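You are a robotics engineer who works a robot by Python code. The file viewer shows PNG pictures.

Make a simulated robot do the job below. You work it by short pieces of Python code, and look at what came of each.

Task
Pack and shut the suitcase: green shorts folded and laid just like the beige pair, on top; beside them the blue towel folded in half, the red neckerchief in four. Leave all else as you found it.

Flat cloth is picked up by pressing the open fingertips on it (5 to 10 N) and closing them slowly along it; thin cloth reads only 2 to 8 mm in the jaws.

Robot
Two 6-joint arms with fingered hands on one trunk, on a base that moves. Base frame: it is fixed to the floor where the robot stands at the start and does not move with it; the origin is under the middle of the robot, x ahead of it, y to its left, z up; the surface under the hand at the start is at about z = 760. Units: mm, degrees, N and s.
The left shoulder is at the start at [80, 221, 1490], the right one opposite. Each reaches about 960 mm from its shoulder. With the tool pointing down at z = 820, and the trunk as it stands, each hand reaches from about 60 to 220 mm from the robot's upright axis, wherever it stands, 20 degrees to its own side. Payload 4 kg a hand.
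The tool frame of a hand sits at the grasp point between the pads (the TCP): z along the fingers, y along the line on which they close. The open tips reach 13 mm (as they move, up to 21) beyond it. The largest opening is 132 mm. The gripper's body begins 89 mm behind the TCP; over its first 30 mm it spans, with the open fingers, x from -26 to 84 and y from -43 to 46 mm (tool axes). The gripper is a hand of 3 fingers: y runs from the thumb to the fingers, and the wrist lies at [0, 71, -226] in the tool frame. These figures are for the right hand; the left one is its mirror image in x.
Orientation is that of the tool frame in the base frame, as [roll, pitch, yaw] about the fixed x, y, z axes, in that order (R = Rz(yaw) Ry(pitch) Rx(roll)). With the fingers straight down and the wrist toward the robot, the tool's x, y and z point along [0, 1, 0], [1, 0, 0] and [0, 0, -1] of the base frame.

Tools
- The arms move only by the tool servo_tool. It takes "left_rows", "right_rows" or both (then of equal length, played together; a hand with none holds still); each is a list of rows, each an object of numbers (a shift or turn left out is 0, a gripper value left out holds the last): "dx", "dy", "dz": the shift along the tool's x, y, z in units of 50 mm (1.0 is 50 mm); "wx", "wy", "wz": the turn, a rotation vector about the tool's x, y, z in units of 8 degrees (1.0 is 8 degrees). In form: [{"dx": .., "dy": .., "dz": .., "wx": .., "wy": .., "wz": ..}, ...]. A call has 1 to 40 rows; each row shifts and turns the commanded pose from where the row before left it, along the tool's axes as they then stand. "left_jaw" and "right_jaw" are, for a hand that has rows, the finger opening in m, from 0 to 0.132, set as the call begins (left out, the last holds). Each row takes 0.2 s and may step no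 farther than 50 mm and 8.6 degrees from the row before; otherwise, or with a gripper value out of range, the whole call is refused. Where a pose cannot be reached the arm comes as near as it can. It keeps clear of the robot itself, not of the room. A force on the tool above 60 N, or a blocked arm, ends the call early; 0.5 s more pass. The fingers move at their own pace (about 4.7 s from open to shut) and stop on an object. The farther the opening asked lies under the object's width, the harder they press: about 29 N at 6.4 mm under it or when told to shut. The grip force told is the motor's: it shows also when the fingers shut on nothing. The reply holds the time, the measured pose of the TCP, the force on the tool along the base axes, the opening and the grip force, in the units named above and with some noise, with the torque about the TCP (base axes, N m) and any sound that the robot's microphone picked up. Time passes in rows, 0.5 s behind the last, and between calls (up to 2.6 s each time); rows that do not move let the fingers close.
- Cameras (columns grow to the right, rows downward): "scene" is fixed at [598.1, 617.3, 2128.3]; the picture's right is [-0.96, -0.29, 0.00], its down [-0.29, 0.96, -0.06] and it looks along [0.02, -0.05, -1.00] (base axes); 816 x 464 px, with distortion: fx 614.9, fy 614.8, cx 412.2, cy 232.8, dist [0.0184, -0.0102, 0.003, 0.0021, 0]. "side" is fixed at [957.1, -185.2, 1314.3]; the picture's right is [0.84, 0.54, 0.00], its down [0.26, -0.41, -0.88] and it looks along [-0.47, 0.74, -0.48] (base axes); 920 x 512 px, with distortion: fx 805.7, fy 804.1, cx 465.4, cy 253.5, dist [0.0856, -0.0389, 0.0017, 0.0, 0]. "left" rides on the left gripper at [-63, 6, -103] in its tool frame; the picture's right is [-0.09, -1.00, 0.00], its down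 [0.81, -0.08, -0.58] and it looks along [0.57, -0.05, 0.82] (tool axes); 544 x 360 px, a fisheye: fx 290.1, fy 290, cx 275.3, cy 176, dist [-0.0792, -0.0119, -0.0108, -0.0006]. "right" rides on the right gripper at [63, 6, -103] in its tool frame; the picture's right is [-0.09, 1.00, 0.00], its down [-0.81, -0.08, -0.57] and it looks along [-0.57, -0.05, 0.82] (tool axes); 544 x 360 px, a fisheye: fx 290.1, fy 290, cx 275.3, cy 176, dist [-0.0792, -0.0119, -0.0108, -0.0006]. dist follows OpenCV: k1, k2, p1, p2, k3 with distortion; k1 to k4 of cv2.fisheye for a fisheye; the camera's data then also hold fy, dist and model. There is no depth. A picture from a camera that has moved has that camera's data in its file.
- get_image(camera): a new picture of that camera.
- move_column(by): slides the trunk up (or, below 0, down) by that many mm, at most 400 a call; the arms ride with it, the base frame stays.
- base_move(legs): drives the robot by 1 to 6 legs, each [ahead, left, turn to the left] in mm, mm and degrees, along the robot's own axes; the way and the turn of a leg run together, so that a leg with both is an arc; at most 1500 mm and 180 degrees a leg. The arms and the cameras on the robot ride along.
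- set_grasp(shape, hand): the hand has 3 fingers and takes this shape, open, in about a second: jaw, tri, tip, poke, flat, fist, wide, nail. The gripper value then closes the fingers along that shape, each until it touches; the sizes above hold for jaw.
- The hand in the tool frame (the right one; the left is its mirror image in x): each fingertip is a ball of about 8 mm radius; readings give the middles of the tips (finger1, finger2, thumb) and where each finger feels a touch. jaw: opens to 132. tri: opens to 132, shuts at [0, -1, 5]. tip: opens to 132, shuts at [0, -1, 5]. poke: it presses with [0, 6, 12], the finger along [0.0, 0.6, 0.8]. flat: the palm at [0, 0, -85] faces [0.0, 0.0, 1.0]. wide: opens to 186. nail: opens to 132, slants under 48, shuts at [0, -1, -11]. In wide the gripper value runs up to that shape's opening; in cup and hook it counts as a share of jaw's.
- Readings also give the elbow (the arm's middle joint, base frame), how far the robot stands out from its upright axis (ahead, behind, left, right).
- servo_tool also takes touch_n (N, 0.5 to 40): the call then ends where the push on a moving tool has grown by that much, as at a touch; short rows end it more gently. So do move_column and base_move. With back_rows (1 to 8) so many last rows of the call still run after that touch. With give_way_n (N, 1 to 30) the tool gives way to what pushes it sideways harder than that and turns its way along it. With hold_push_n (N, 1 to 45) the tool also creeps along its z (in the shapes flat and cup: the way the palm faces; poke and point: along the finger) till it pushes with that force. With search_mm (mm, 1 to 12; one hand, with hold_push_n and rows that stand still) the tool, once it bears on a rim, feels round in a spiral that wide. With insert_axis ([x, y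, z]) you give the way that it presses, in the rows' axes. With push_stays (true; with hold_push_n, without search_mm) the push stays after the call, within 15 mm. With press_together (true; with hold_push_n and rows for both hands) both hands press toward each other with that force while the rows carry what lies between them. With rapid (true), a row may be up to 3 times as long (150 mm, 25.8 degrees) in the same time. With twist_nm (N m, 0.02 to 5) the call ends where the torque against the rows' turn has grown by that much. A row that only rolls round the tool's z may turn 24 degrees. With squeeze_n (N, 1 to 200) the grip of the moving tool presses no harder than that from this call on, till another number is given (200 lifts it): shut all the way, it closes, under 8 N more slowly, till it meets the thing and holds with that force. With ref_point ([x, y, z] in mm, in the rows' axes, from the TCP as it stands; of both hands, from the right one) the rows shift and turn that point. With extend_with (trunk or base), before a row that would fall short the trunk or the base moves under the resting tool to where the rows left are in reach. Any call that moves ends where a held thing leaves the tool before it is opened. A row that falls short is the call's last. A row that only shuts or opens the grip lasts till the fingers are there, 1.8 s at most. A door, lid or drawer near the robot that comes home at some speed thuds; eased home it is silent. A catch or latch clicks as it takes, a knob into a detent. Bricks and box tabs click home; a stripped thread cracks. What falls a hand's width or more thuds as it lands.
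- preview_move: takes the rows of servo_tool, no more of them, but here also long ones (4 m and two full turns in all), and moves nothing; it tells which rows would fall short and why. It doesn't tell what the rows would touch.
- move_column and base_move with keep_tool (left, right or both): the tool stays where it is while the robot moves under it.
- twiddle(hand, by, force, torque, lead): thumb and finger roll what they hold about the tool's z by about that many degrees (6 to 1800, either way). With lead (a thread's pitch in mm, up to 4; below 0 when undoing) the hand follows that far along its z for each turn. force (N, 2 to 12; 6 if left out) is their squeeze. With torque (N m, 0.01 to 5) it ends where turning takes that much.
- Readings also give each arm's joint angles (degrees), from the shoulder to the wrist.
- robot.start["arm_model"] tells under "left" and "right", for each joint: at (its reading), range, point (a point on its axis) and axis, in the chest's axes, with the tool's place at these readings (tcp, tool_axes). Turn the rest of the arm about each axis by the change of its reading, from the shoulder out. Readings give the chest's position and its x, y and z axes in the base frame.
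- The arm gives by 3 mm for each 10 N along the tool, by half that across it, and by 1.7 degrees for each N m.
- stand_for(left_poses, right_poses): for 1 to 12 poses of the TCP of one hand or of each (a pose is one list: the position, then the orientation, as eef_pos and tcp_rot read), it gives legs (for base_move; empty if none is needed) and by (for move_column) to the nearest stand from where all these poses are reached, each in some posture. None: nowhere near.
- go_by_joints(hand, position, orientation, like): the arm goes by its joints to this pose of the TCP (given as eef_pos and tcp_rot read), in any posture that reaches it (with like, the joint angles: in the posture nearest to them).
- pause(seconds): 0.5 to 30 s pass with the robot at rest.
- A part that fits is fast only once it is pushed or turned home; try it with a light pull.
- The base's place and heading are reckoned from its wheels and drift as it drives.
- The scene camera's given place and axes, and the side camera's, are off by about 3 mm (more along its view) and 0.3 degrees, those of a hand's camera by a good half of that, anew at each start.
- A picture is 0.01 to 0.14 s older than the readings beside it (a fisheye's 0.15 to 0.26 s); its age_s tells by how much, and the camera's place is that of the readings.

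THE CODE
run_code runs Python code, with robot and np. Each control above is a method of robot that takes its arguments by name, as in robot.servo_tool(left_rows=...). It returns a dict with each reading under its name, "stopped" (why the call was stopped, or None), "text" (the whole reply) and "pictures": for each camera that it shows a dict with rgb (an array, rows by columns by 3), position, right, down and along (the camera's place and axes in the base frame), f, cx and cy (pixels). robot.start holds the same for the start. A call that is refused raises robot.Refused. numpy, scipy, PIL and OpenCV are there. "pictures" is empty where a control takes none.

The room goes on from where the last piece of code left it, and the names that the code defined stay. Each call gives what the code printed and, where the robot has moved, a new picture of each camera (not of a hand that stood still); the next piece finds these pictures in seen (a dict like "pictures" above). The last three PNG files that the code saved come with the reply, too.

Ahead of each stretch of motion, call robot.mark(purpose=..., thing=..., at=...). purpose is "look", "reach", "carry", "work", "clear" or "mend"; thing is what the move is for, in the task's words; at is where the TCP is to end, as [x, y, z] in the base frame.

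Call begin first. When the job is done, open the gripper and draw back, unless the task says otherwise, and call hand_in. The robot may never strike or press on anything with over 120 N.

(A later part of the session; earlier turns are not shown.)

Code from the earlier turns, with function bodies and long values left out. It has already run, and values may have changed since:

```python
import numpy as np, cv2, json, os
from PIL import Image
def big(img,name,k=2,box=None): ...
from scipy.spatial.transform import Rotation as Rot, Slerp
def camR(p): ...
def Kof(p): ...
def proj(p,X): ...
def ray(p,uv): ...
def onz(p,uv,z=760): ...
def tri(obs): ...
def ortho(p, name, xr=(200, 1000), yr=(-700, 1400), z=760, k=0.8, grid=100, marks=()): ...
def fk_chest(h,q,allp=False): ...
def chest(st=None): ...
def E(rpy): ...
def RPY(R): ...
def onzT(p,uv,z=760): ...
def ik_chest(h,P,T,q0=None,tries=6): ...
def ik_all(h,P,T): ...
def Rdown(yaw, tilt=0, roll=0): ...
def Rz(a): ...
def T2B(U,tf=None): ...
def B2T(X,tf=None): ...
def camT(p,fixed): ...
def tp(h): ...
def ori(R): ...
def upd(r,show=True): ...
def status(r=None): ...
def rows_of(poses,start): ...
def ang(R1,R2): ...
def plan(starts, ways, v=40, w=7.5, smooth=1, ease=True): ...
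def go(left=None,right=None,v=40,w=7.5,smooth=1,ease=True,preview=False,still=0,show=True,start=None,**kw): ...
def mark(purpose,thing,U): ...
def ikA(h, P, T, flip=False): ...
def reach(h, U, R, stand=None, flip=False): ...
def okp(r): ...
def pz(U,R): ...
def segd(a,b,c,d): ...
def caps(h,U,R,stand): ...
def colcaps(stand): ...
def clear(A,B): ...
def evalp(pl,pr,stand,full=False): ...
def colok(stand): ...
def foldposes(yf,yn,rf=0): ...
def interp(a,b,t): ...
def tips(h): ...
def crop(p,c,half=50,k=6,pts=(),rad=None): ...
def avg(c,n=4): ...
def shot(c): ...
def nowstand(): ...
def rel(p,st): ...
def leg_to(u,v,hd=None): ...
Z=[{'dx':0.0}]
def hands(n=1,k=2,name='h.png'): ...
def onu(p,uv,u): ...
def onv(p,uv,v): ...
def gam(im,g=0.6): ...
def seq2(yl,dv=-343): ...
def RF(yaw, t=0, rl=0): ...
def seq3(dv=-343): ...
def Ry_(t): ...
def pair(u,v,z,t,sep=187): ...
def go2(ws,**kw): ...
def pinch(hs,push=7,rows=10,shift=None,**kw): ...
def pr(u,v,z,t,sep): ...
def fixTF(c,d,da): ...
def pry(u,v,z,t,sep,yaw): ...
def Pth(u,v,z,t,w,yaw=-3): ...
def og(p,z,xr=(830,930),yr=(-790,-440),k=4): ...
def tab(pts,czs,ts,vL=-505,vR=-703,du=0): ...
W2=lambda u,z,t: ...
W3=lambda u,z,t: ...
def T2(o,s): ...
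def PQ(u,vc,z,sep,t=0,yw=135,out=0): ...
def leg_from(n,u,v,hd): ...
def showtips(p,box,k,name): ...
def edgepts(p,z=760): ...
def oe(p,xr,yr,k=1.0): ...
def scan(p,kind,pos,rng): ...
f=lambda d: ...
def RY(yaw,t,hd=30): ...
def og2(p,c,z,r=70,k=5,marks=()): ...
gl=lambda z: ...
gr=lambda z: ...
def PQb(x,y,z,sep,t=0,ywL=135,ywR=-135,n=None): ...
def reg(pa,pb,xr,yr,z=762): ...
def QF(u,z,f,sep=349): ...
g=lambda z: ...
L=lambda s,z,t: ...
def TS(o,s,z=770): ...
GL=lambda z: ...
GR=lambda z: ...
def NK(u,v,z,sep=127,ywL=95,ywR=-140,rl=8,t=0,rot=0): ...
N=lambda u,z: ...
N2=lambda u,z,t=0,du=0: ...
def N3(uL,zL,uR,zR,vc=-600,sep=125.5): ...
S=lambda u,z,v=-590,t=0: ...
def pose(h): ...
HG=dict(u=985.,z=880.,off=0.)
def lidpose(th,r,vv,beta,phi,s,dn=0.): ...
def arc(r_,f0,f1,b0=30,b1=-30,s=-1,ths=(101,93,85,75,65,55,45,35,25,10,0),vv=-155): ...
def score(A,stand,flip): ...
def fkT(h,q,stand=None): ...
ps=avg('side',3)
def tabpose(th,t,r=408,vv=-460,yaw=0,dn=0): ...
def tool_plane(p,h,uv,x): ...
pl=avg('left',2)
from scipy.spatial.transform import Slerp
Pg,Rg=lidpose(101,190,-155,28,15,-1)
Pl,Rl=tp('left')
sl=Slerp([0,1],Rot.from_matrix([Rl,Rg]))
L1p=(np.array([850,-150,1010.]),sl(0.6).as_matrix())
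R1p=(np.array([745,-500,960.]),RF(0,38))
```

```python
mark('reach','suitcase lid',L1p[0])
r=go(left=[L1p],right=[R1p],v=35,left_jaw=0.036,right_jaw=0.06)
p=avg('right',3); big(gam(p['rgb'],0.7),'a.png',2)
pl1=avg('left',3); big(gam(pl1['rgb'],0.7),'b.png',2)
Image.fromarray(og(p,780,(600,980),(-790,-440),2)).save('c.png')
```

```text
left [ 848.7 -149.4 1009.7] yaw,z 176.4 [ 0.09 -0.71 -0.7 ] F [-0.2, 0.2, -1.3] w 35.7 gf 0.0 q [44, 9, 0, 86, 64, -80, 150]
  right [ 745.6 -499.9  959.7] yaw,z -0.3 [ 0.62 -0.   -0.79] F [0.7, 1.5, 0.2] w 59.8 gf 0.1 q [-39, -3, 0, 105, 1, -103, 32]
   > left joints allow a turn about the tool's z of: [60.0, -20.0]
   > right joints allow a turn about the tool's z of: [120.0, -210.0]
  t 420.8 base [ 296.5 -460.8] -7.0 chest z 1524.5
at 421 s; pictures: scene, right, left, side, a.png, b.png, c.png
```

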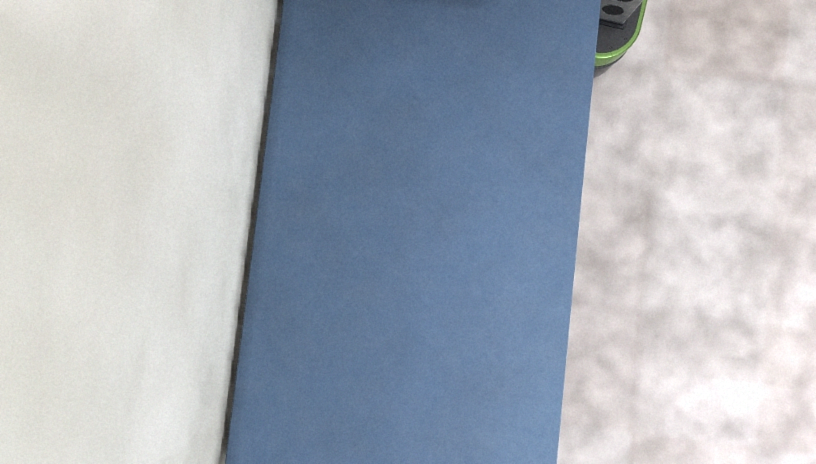

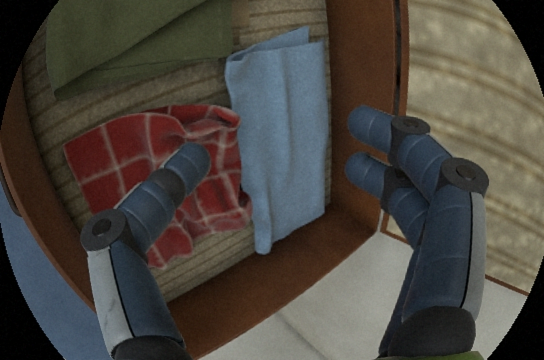

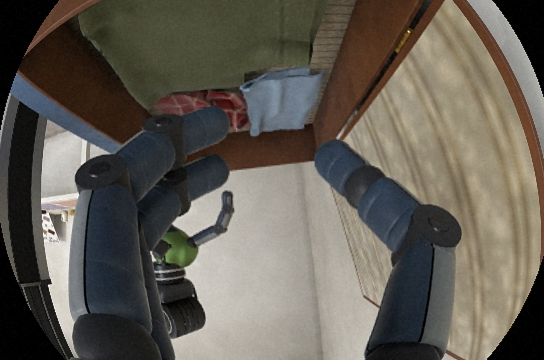

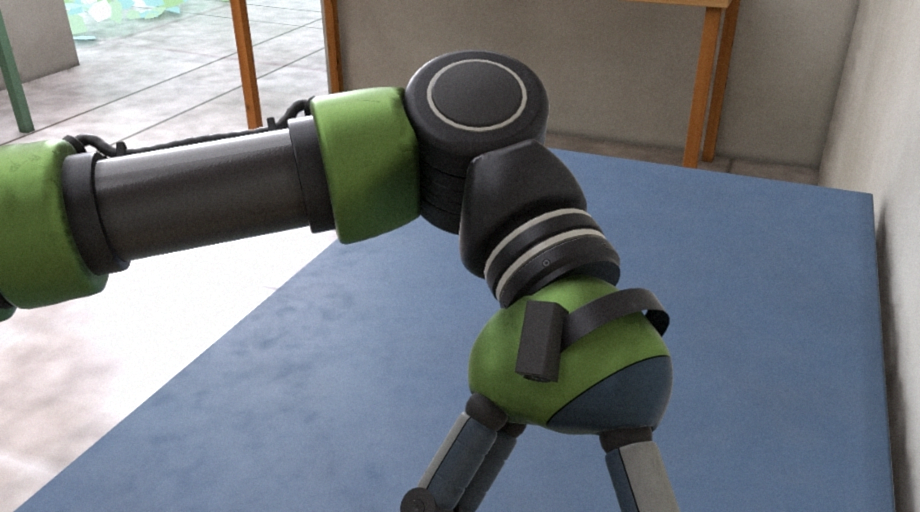

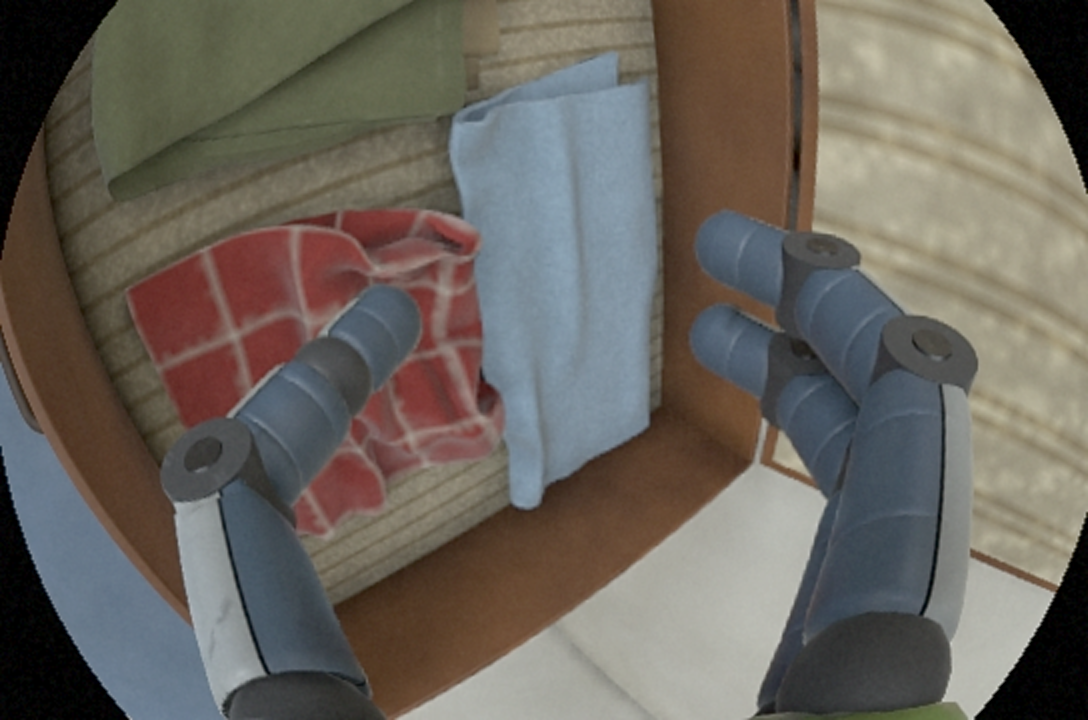

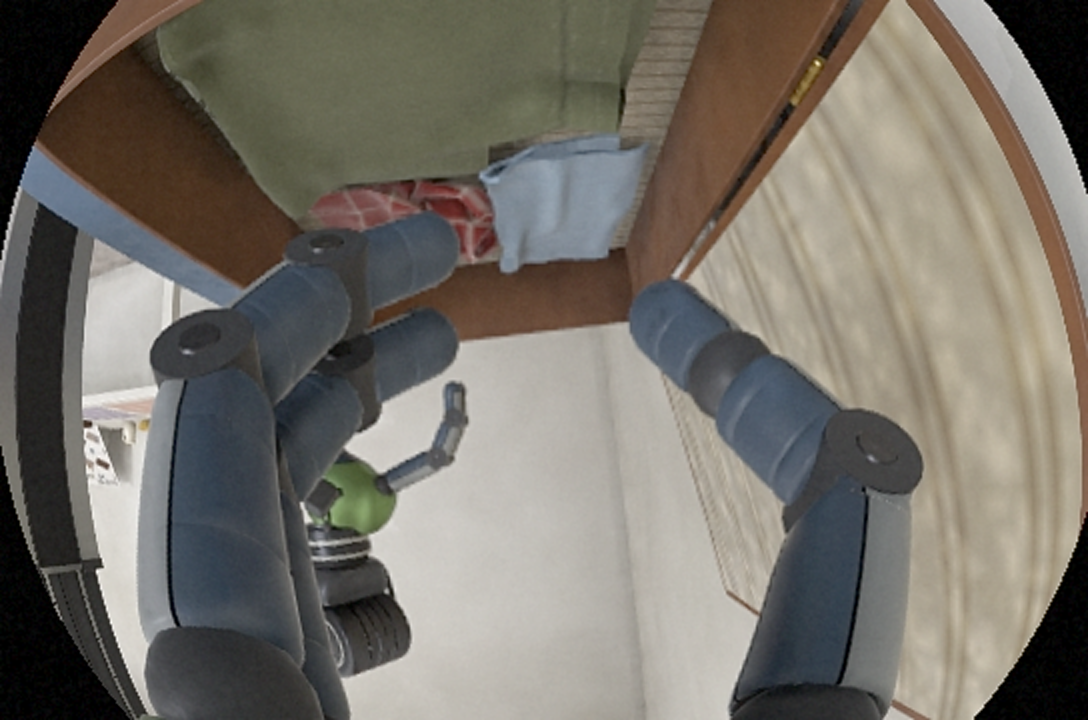

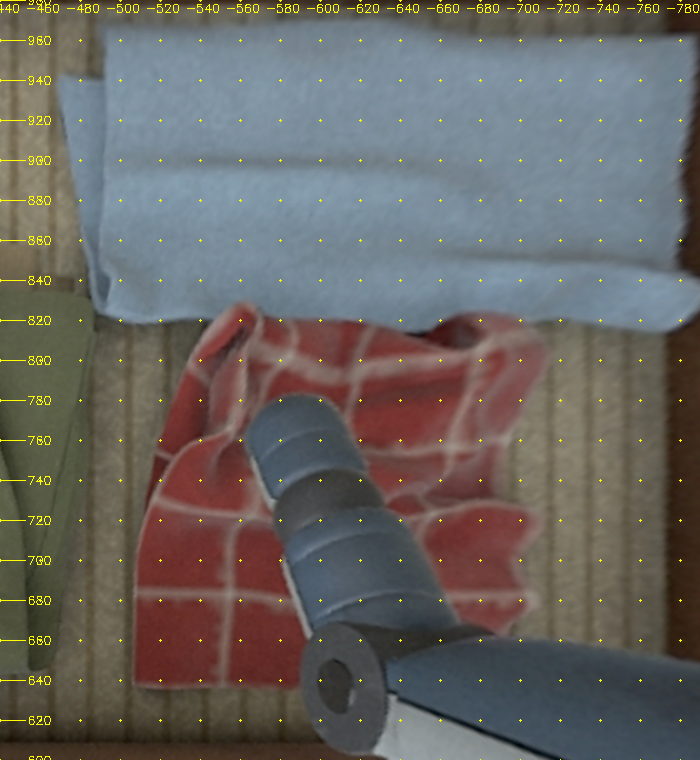

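```python
big(gam(pl1['rgb'],0.7),'a.png',5,(370,0,544,220))
big(gam(p['rgb'],0.7),'b.png',5,(340,150,544,330))
print(pl1['position'])
```

```text
[ 845.6177363   -33.69008896 1037.3       ]
at 421 s; pictures: a.png, b.png
```

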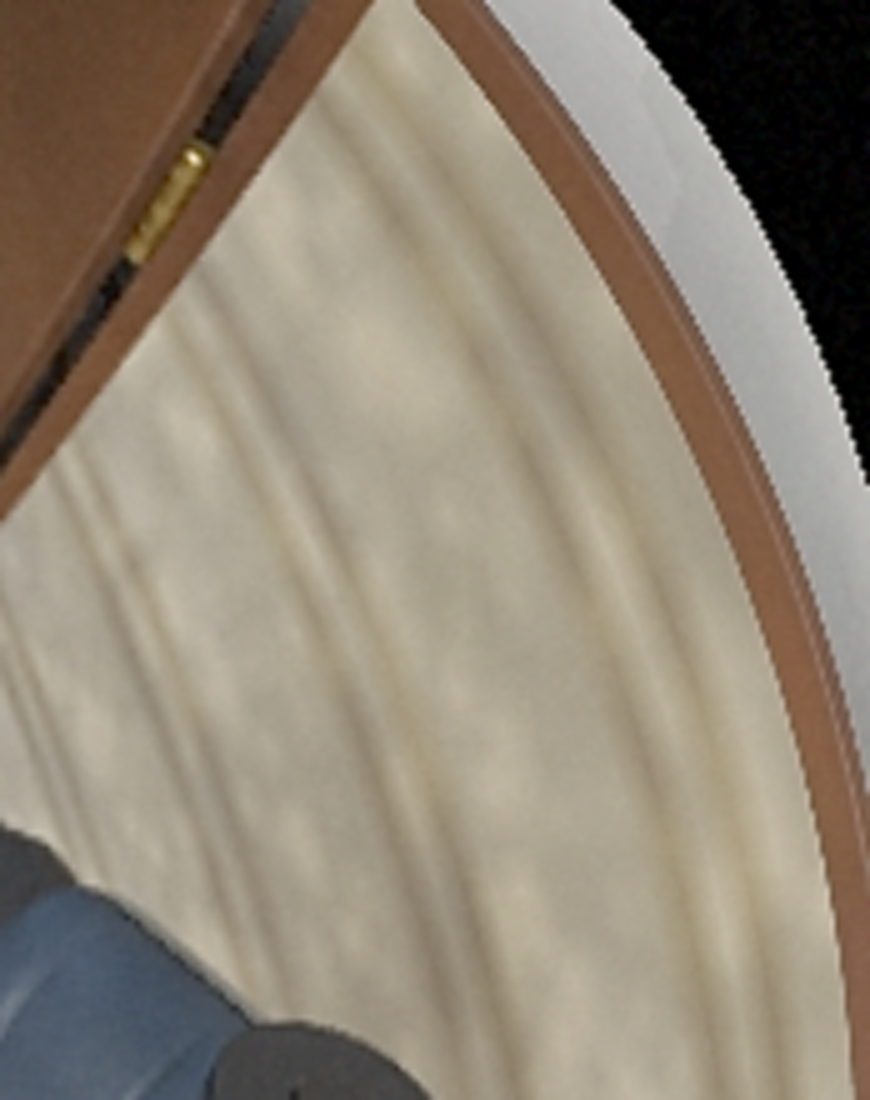

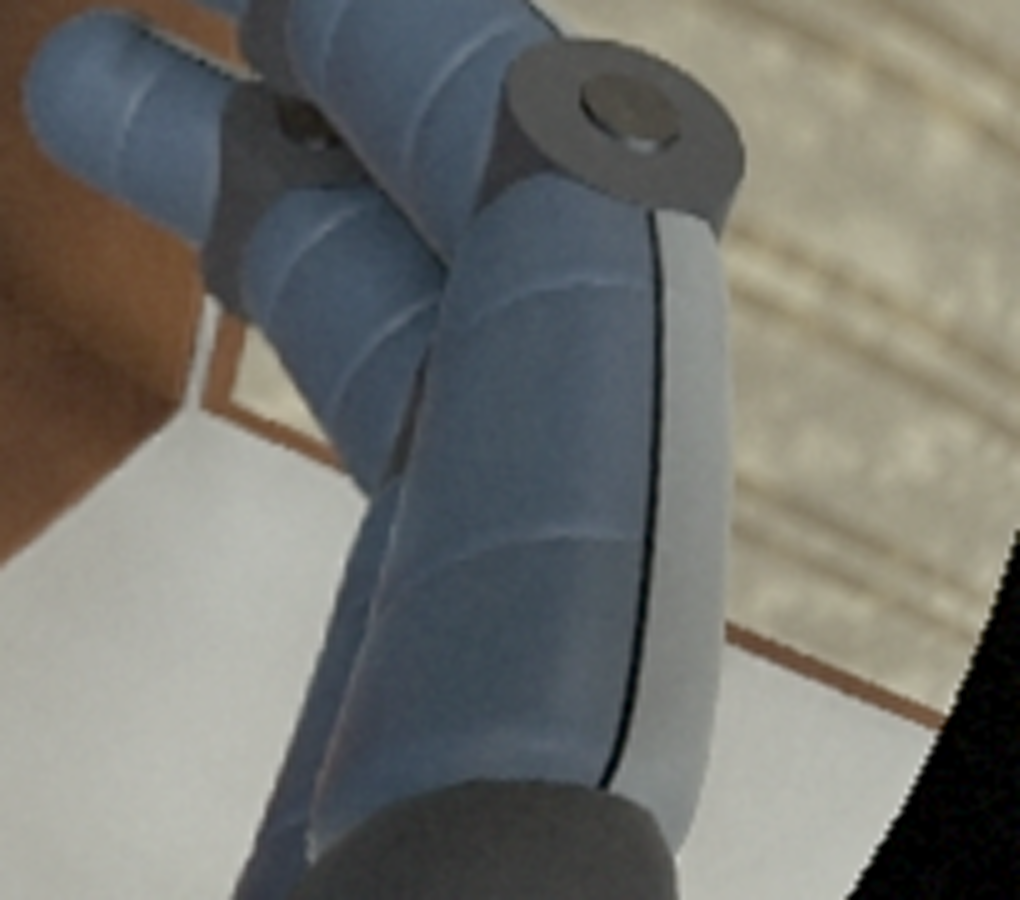

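```python
f=lambda L:[(370+(x+0.5)/5-0.5,(y+0.5)/5-0.5) for x,y in L]
for vv in (-132,-137,-142):
    print(vv,onv(pl1,f([(470,0),(620,205),(760,480),(860,800)]),vv)[:,[0,2]].tolist(),onv(pl1,f([(483,0),(632,200),(775,480),(868,780)]),vv)[:,[0,2]].tolist())
g=lambda L:[(340+(x+0.5)/5-0.5,150+(y+0.5)/5-0.5) for x,y in L]
print('right lower corner',tri([(p,[g([(203,407)])[0]]),(pl1,[(686/2,278/2)])]))
print('right edge',onv(p,g([(203,407),(725,640),(940,732)]),-785))
print('top right corner',onv(pl1,[(728/2,596/2)],-785))
print('hinge knuckle',onu(pl1,f([(200,150),(135,258)]),988),onz(pl1,f([(200,150),(135,258)]),878))
```

```text
-132 [[999.2, 908.4], [1007.2, 945.6], [1013.9, 987.1], [1021.8, 1030.7]] [[1004.0, 906.5], [1012.9, 943.2], [1020.4, 986.4], [1027.5, 1028.4]]
-137 [[1007.0, 901.9], [1015.4, 940.9], [1022.5, 984.5], [1030.7, 1030.3]] [[1012.1, 899.9], [1021.5, 938.4], [1029.3, 983.8], [1036.7, 1027.9]]
-142 [[1014.9, 895.3], [1023.6, 936.2], [1031.1, 982.0], [1039.7, 1030.0]] [[1020.2, 893.2], [1030.0, 933.6], [1038.2, 981.3], [1046.0, 1027.4]]
right lower corner (array([1108.7, -918.9,  805.2]), [17.0, 17.0])
right edge [[ 993.4 -785.   883.9]
 [1030.7 -785.  1099.5]
 [1055.  -785.  1240.8]]
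top right corner [[1066.5 -785.  1275.3]]
hinge knuckle [[ 988.  -213.3  887.1]
 [ 988.  -251.9  888. ]] [[ 996.7 -224.2  878. ]
 [ 997.6 -266.6  878. ]]
at 421 s; pictures: none, as the robot has not moved
```

```python
HG.update(u=995.,z=880.,off=3.)
st2=(*nowstand()[:3],1582)
Pg,Rg=lidpose(100,185,-150,28,15,-1); Pp=Pg-Rg[:,2]*80
RW=tabpose(22,68,r=475,yaw=8)
print(Pg,reach('left',Pg,Rg,st2),Pp,reach('left',Pp,Rg,st2),RW[0],reach('right',*RW,st2),evalp((Pp,Rg),RW,st2,True))
for th,t in [(22,68),(10,72),(0,75),(0,85)]: print(th,reach('right',*tabpose(th,t,r=415,yaw=8),st2))
for th,b,f_ in [(100,28,15),(90,22,17),(75,14,22),(60,5,28),(45,-3,35),(30,-10,40),(20,-15,45)]:
    pl_=lidpose(th,185,-150,b,f_,-1); print(th,reach('left',*pl_,st2),evalp(pl_,RW,st2,True))
```

```text
[1030.07933613 -150.         1061.66848977] (14.9, [36, 33, 0, 37, 88, -49, 156]) [ 996.26681461  -81.77104934 1086.19446949] (11.0, [44, 32, 0, 43, 82, -57, 161]) [ 555.71148886 -460.         1060.71968344] (16.9, [-90, -22, 0, 116, -29, -96, 75]) (11.0, 57)
22 (27.8, [-78, -20, 0, 111, -28, -87, 66])
10 (21.9, [-85, -18, 0, 93, -34, -77, 82])
0 (18.7, [-88, -12, 0, 73, -39, -67, 95])
0 (14.3, [-93, -8, 0, 61, -51, -67, 108])
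100 (14.9, [36, 33, 0, 37, 88, -49, 156]) (14.9, 57)
90 (15.3, [39, 31, 0, 37, 94, -58, 144]) (15.3, 57)
75 (19.0, [42, 27, 0, 41, 99, -70, 130]) (16.9, 57)
60 (23.4, [45, 22, 0, 45, 99, -79, 116]) (16.9, 57)
45 (28.2, [48, 16, 0, 50, 99, -85, 102]) (16.9, 57)
30 (23.4, [51, 14, 0, 45, 100, -91, 82]) (16.9, 57)
20 (18.4, [52, 13, 0, 40, 101, -93, 68]) (16.9, 57)
at 421 s; pictures: none, as the robot has not moved
```

```python
RW=tabpose(22,68,r=475,yaw=15,vv=-478)
mark('reach','suitcase lid',Pp)
r=robot.move_column(by=57); upd(r)
WL=[(Pp+np.array([-55,0,-5]),Slerp([0,1],Rot.from_matrix([tp('left')[1],Rg]))(0.7).as_matrix()),(Pp,Rg)]
WR=[((640,-490,1045),RF(8,55)),RW]
r=go(left=WL,right=WR,v=30,preview=True)
if okp(r):
    r=go(left=WL,right=WR,v=30)
    pr2=avg('right',3); big(gam(pr2['rgb'],0.7),'a.png',2)
    pl2=avg('left',3); big(gam(pl2['rgb'],0.7),'b.png',2)
```

```text
left [ 848.7 -150.3 1066.1] yaw,z 176.4 [ 0.09 -0.71 -0.7 ] F [-0.1, -0.4, -1.2] w 35.7 gf 0.1 q [44, 9, 0, 86, 64, -80, 150]
  right [ 746.  -499.7 1016.3] yaw,z -0.3 [ 0.62 -0.   -0.79] F [0.2, 1.2, -0.2] w 59.8 gf 0.1 q [-39, -3, 0, 104, 1, -103, 32]
  t 422.0 base [ 296.5 -460.8] -7.0 chest z 1582.1
8 rows: every row is in reach
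left fingertips at the last pose, as now bent (base frame): [[974.0, 126.0, 1075.0], [980.0, 120.0, 1098.0], [1017.0, 157.0, 1086.0]]
right fingertips at the last pose, as now bent (base frame): [[658.0, -314.0, 1090.0], [665.0, -336.0, 1096.0], [638.0, -350.0, 1024.0]]
  left [ 995.9  -81.2 1087.2] yaw,z -152.7 [ 0.43 -0.85 -0.31] F [-0.7, 0.1, -1.2] w 35.7 gf 0.1 q [44, 30, 0, 47, 81, -57, 163]
  right [ 555.3 -479.3 1061.2] yaw,z 35.2 [ 0.93  0.   -0.37] F [2.0, 2.3, -0.2] w 59.8 gf 0.1 q [-92, -23, 0, 117, -30, -100, 73]
   > left joints allow a turn about the tool's z of: [30.0, 0.0]
   > right joints allow a turn about the tool's z of: [90.0, -20.0]
  t 424.4 base [ 296.5 -460.8] -7.0 chest z 1581.9
at 424 s; pictures: scene, right, left, side, a.png, b.png
```

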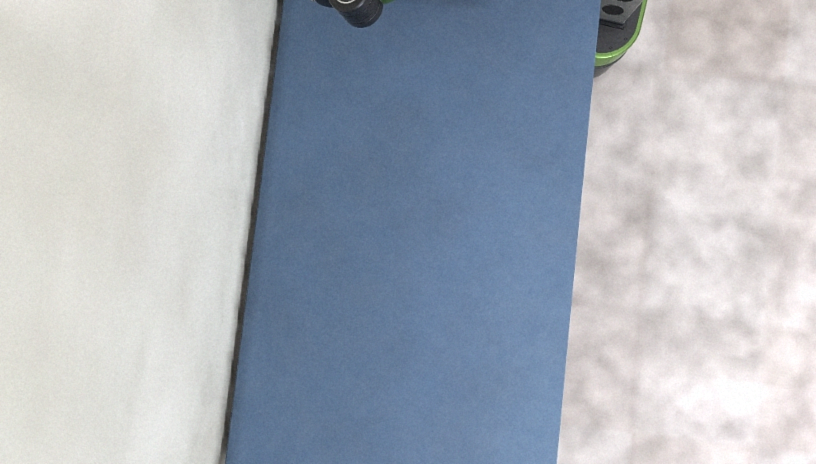

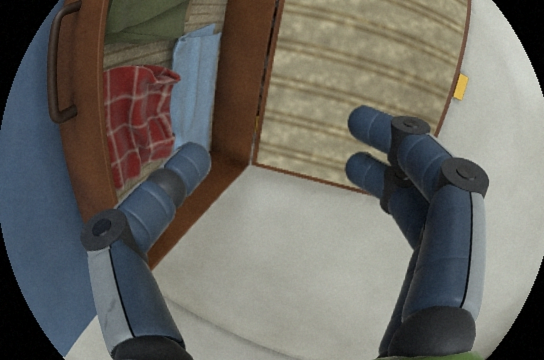

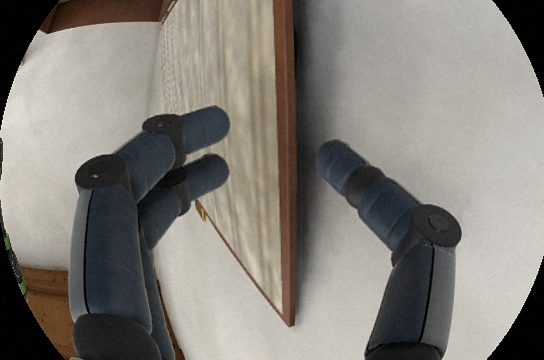

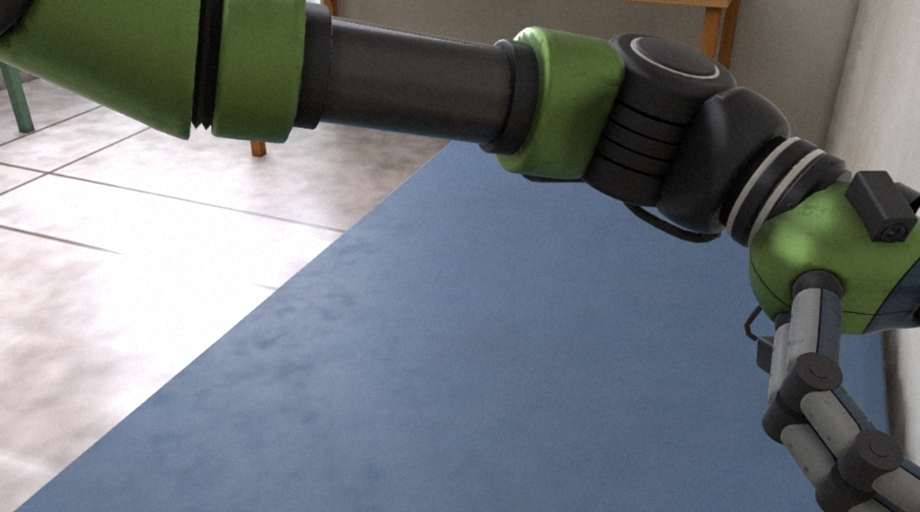

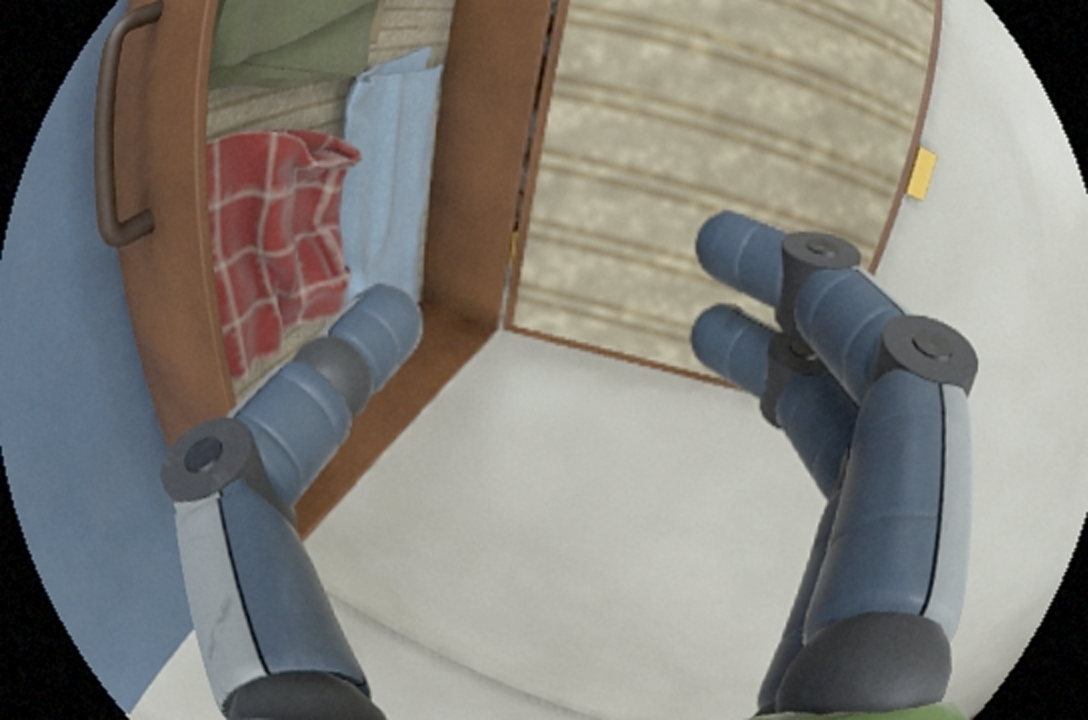

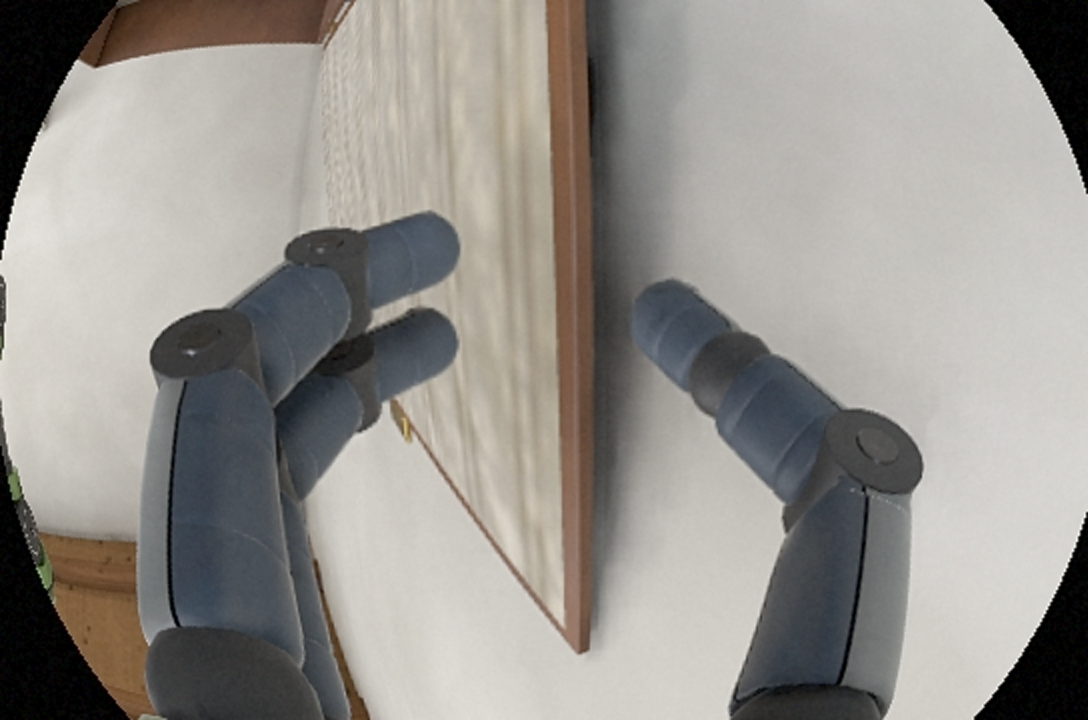

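```python
big(gam(pl2['rgb'],0.7),'a.png',5,(180,0,340,200)); big(gam(pl2['rgb'],0.7),'b.png',6,(180,180,340,345)); big(gam(pr2['rgb'],0.7),'c.png',6,(90,30,230,200))
h2=lambda L:[((x+0.5)/2-0.5,(y+0.5)/2-0.5) for x,y in L]
def plane(p_,uv):
    r_=ray(p_,uv); n=np.linalg.svd(r_)[2][-1]; return n,n@p_['position']
for name,a,b in (('inner',[(470,0),(620,205),(760,480),(860,800)],[(569,0),(577,330),(578,640)]),('outer',[(483,0),(632,200),(775,480),(868,780)],[(586,0),(594,330),(589,645)])):
    n1,d1=plane(pl1,f(a)); n2,d2=plane(pl2,h2(b))
    print(name,[np.round(np.linalg.solve(np.array([n1,n2,[0,0,1]]),[d1,d2,z]),1).tolist() for z in (900,1000,1060,1270)])
print('corner',onv(pl2,h2([(578,653)]),-134))
print('tab',tri([(pr2,h2([(938,153)])),(pl2,h2([(410,441)]))]),onu(pr2,h2([(938,153),(925,201),(919,148),(906,195)]),1068))
print('neck corner',tri([(pr2,h2([(360,156)])),(p,h2([(480,243)]))]))
```

```text
inner [[1003.3, -134.8, 900.0], [1019.8, -133.9, 1000.0], [1029.7, -133.4, 1060.0], [1064.4, -131.5, 1270.0]]
outer [[1010.0, -135.3, 900.0], [1026.2, -133.9, 1000.0], [1035.9, -133.1, 1060.0], [1070.0, -130.1, 1270.0]]
corner [[1066.  -134.  1270.2]]
tab (array([1074. , -434.1, 1299.1]), [0.6, 0.6]) [[1068.  -434.1 1296.5]
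 [1068.  -493.7 1298. ]
 [1068.  -440.  1272. ]
 [1068.  -497.7 1273.1]]
neck corner (array([ 816.9, -553.7,  800.5]), [0.4, 0.4])
at 424 s; pictures: a.png, b.png, c.png
```

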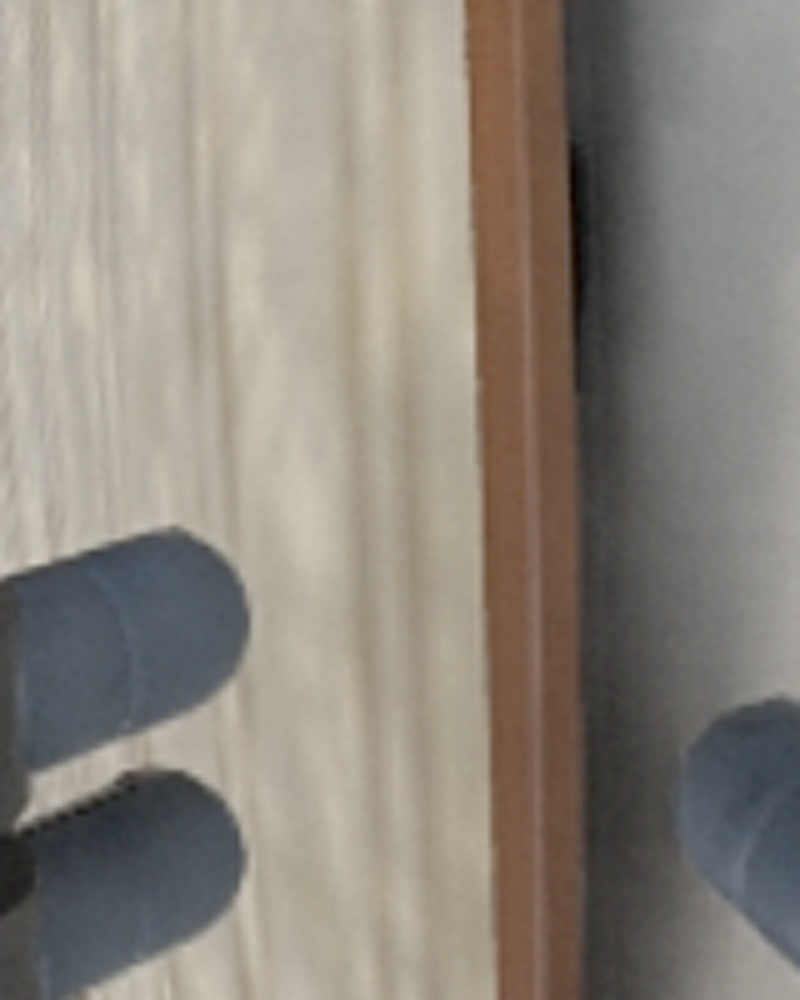

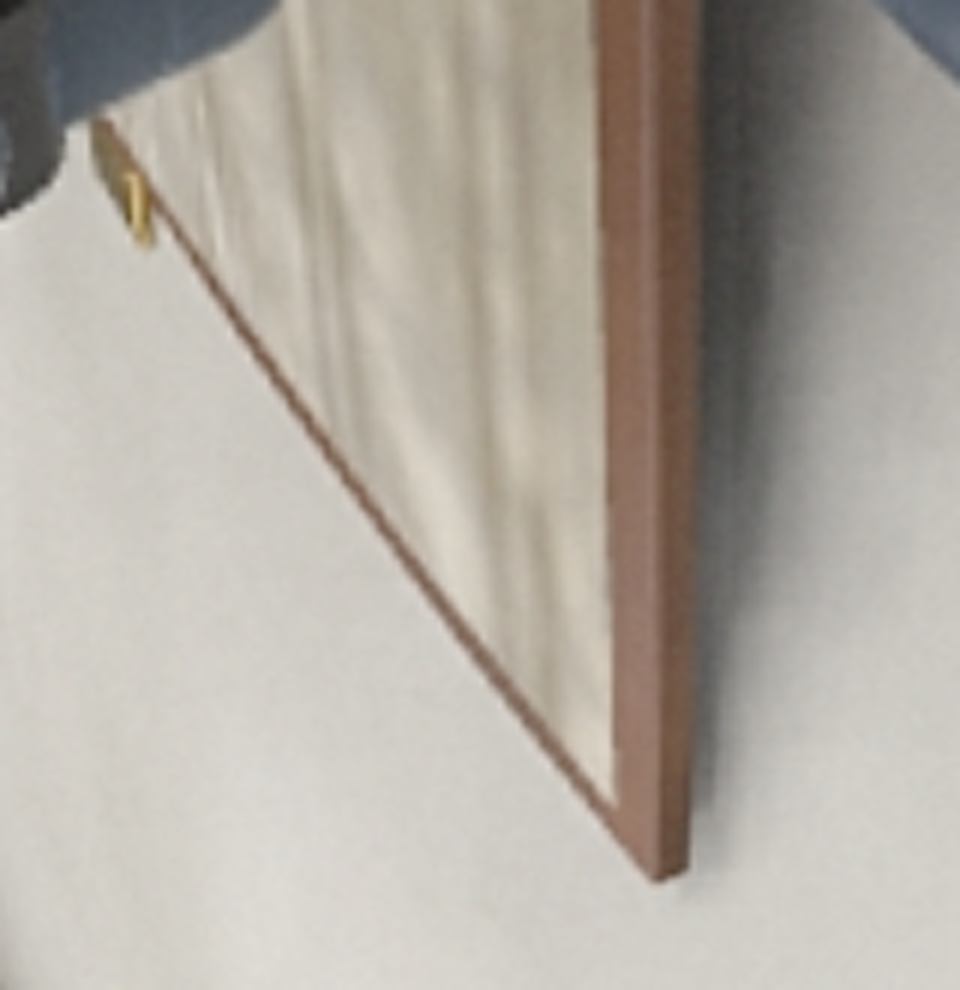

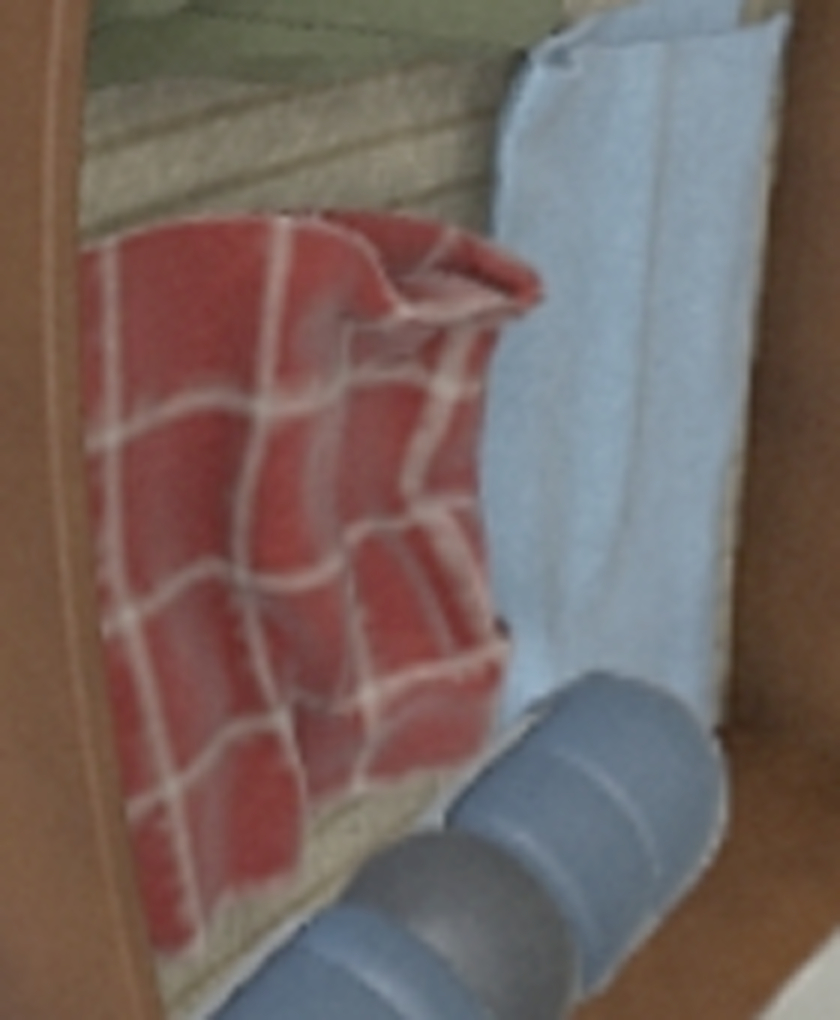

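```python
HG.update(u=997.,z=875.,off=5.)
print(onu(pl2,[(296,30),(297,75)],1080))
G0=lidpose(99.5,188,-112,27,15,-1,dn=-3); G1=lidpose(99.5,186,-157,26,15,-1)
print(G0[0],G1[0],reach('left',*G0),reach('left',*G1))
r=go(left=[G0,G1],v=12,preview=True)
if okp(r):
    mark('reach','suitcase lid',G1[0])
    r=go(left=[G0,G1],v=12,touch_n=5)
    pl3=avg('left',2); big(gam(pl3['rgb'],0.7),'b.png',2); print(tips('left'))
```

```text
[[1080.  -213.9  997.3]
 [1080.  -202.6 1042.8]]
[1030.0015211  -112.         1060.09159788] [1032.6302827  -157.         1057.62388386] (-8.4, [40, 44, 0, 14, 95, -53, 141]) (10.7, [36, 34, 0, 33, 89, -50, 153])
10 rows: every row is in reach
left fingertips at the last pose, as now bent (base frame): [[1025.0, 60.0, 1046.0], [1030.0, 54.0, 1069.0], [1070.0, 90.0, 1056.0]]
  left [1032.6 -156.4 1057.2] yaw,z -155.2 [ 0.39 -0.87 -0.3 ] F [-0.1, 0.5, -0.9] w 35.7 gf 0.0 q [36, 33, 0, 36, 88, -51, 154]
  right [ 555.6 -479.3 1061.2] yaw,z 35.0 [ 0.93  0.   -0.37] F [1.6, 2.3, -0.1] w 59.8 gf 0.1 q [-92, -23, 0, 117, -30, -100, 73]
   > left joints allow a turn about the tool's z of: [10.0, -10.0]
  t 428.7 base [ 296.5 -460.8] -7.0 chest z 1581.9
[[1009.13277208 -168.65479933 1044.73380747]
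 [1012.86328584 -175.18390504 1068.47141572]
 [1059.40410982 -148.33030299 1055.3091302 ]]
at 429 s; pictures: scene, left, side, b.png
```

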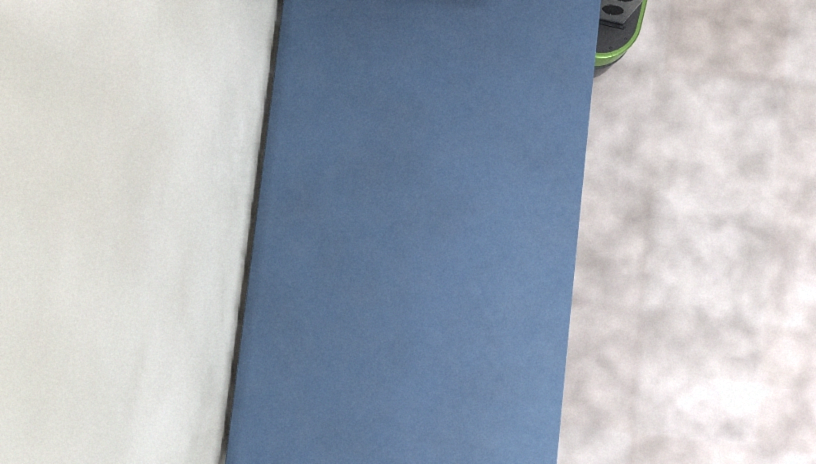

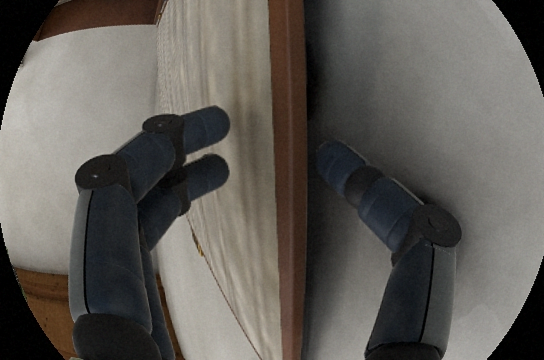

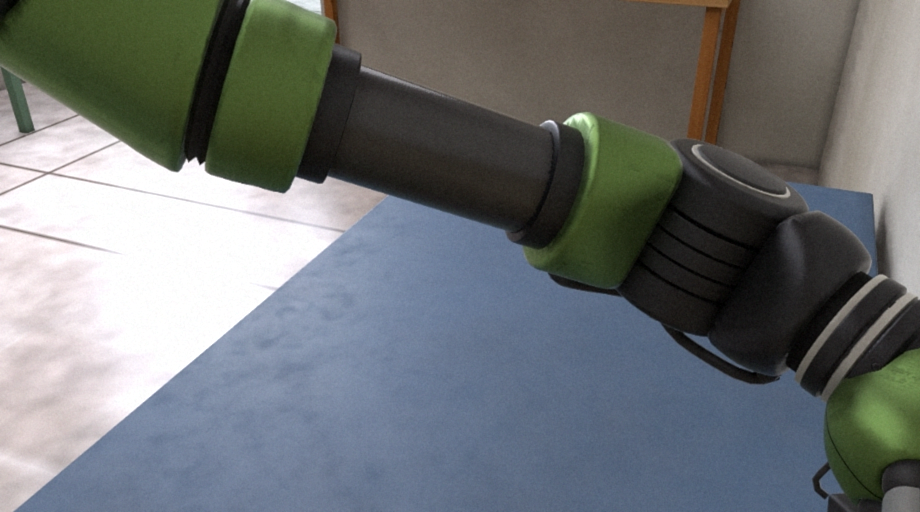

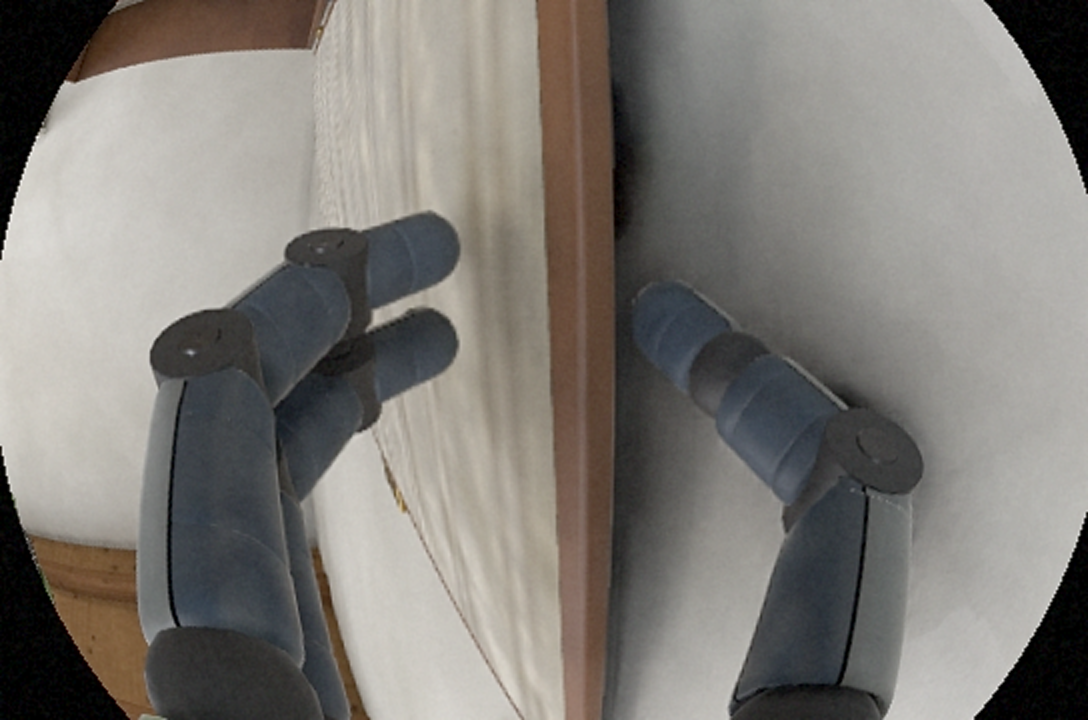

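```python
def LA(th):
    b=np.interp(th,[22,45,70,90,99.5],[-18,-10,6,20,26]); ph=np.interp(th,[22,45,70,99.5],[32,29,22,15])
    return lidpose(th,186,-157,b,ph,-1)
for th in (99.5,95,90,80,70,60,50,40,30,25,22): print(th,np.round(LA(th)[0]),reach('left',*LA(th)),evalp(LA(th),tp('right'),nowstand(),True))
r=go(left=[LA(t) for t in np.arange(95,21,-6)],v=10,w=4,preview=True)
```

```text
99.5 [1033. -157. 1058.] (10.8, [36, 34, 0, 33, 89, -50, 153]) (8.1, 57)
95 [1018. -157. 1060.] (11.6, [37, 33, 0, 34, 92, -55, 148]) (9.0, 57)
90 [1002. -157. 1061.] (12.1, [38, 32, 0, 34, 94, -59, 143]) (9.6, 57)
80 [ 970. -157. 1059.] (11.5, [40, 32, 0, 33, 96, -69, 133]) (9.1, 57)
70 [ 938. -157. 1051.] (11.7, [42, 30, 0, 34, 97, -77, 124]) (9.5, 57)
60 [ 908. -157. 1039.] (14.7, [44, 27, 0, 37, 96, -83, 116]) (12.9, 57)
50 [ 881. -157. 1021.] (17.7, [46, 24, 0, 40, 94, -88, 107]) (15.8, 57)
40 [ 858. -157.  998.] (17.0, [48, 22, 0, 39, 94, -93, 96]) (15.6, 57)
30 [ 838. -157.  972.] (8.7, [49, 24, 0, 31, 94, -98, 81]) (6.8, 57)
25 [ 831. -157.  958.] (-1.4, [50, 27, 0, 21, 93, -100, 70]) (-6.9, 57)
22 [ 826. -157.  949.] (-99, None) (-99, 57)
26 rows: every row is in reach
left fingertips at the last pose, as now bent (base frame): [[841.0, 41.0, 926.0], [825.0, 25.0, 934.0], [862.0, 26.0, 974.0]]
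at 429 s; pictures: scene, side
```

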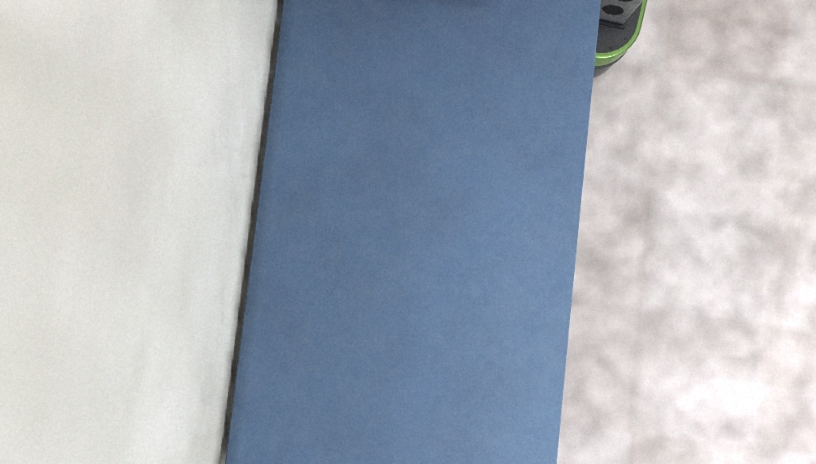

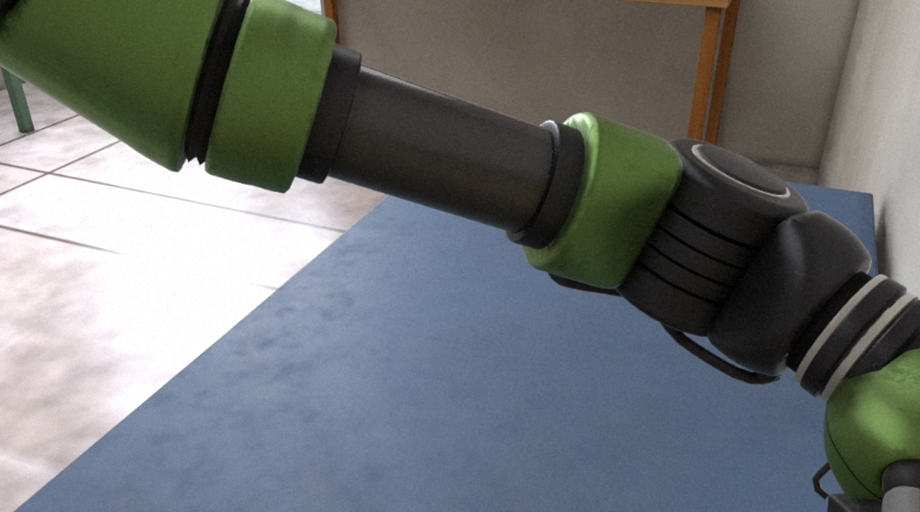

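```python
mark('work','shut the suitcase lid',LA(70)[0])
r=robot.servo_tool(left_rows=Z*3,left_jaw=0.013); upd(r)
r=go(left=[LA(t) for t in (95,90,85,80,75,70)],v=8,w=3,touch_n=18)
print([l for l in r['text'].split('\n') if 'sound' in l or 'touch' in l or 'stop' in l])
pr3=avg('right',2); big(gam(pr3['rgb'],0.7),'a.png',2)
pl3=avg('left',2); big(gam(pl3['rgb'],0.7),'b.png',2)
```

```text
left [1033.2 -156.5 1057.8] yaw,z -155.3 [ 0.39 -0.87 -0.3 ] F [0.5, 0.3, -1.0] w 14.3 gf 8.4 q [36, 33, 0, 35, 88, -51, 154]
  right [ 555.7 -479.1 1061.2] yaw,z 35.0 [ 0.93  0.   -0.37] F [1.8, 2.4, -0.3] w 59.8 gf 0.1 q [-92, -23, 0, 117, -30, -100, 73]
   > left joints allow a turn about the tool's z of: [10.0, -10.0]
  t 430.9 base [ 296.5 -460.8] -7.0 chest z 1581.9
STOPPED: stopped in row 4 (left hand): the held thing left the tool; the commanded pose is now the measured one
  left [1012.7 -156.4 1060. ] yaw,z -158.6 [ 0.36 -0.89 -0.28] F [1.1, 1.3, -0.4] w 12.6 gf 0.1 q [37, 31, 0, 38, 91, -56, 149]
  right [ 555.8 -479.  1061.2] yaw,z 35.0 [ 0.93  0.   -0.37] F [1.8, 2.2, 0.0] w 59.8 gf 0.1 q [-92, -23, 0, 117, -30, -100, 73]
   > left joints allow a turn about the tool's z of: [10.0, -10.0]
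   > stopped in row 4 (left hand): the held thing left the tool; the commanded pose is now the measured one
  t 432.5 base [ 296.5 -460.8] -7.0 chest z 1581.9
['left_touch: [-, -, [-0.1, -11.2, 1.7]]', 'stopped in row 4 (left hand): the held thing left the tool; the commanded pose is now the measured one']
at 432 s; pictures: scene, left, side, a.png, b.png
```

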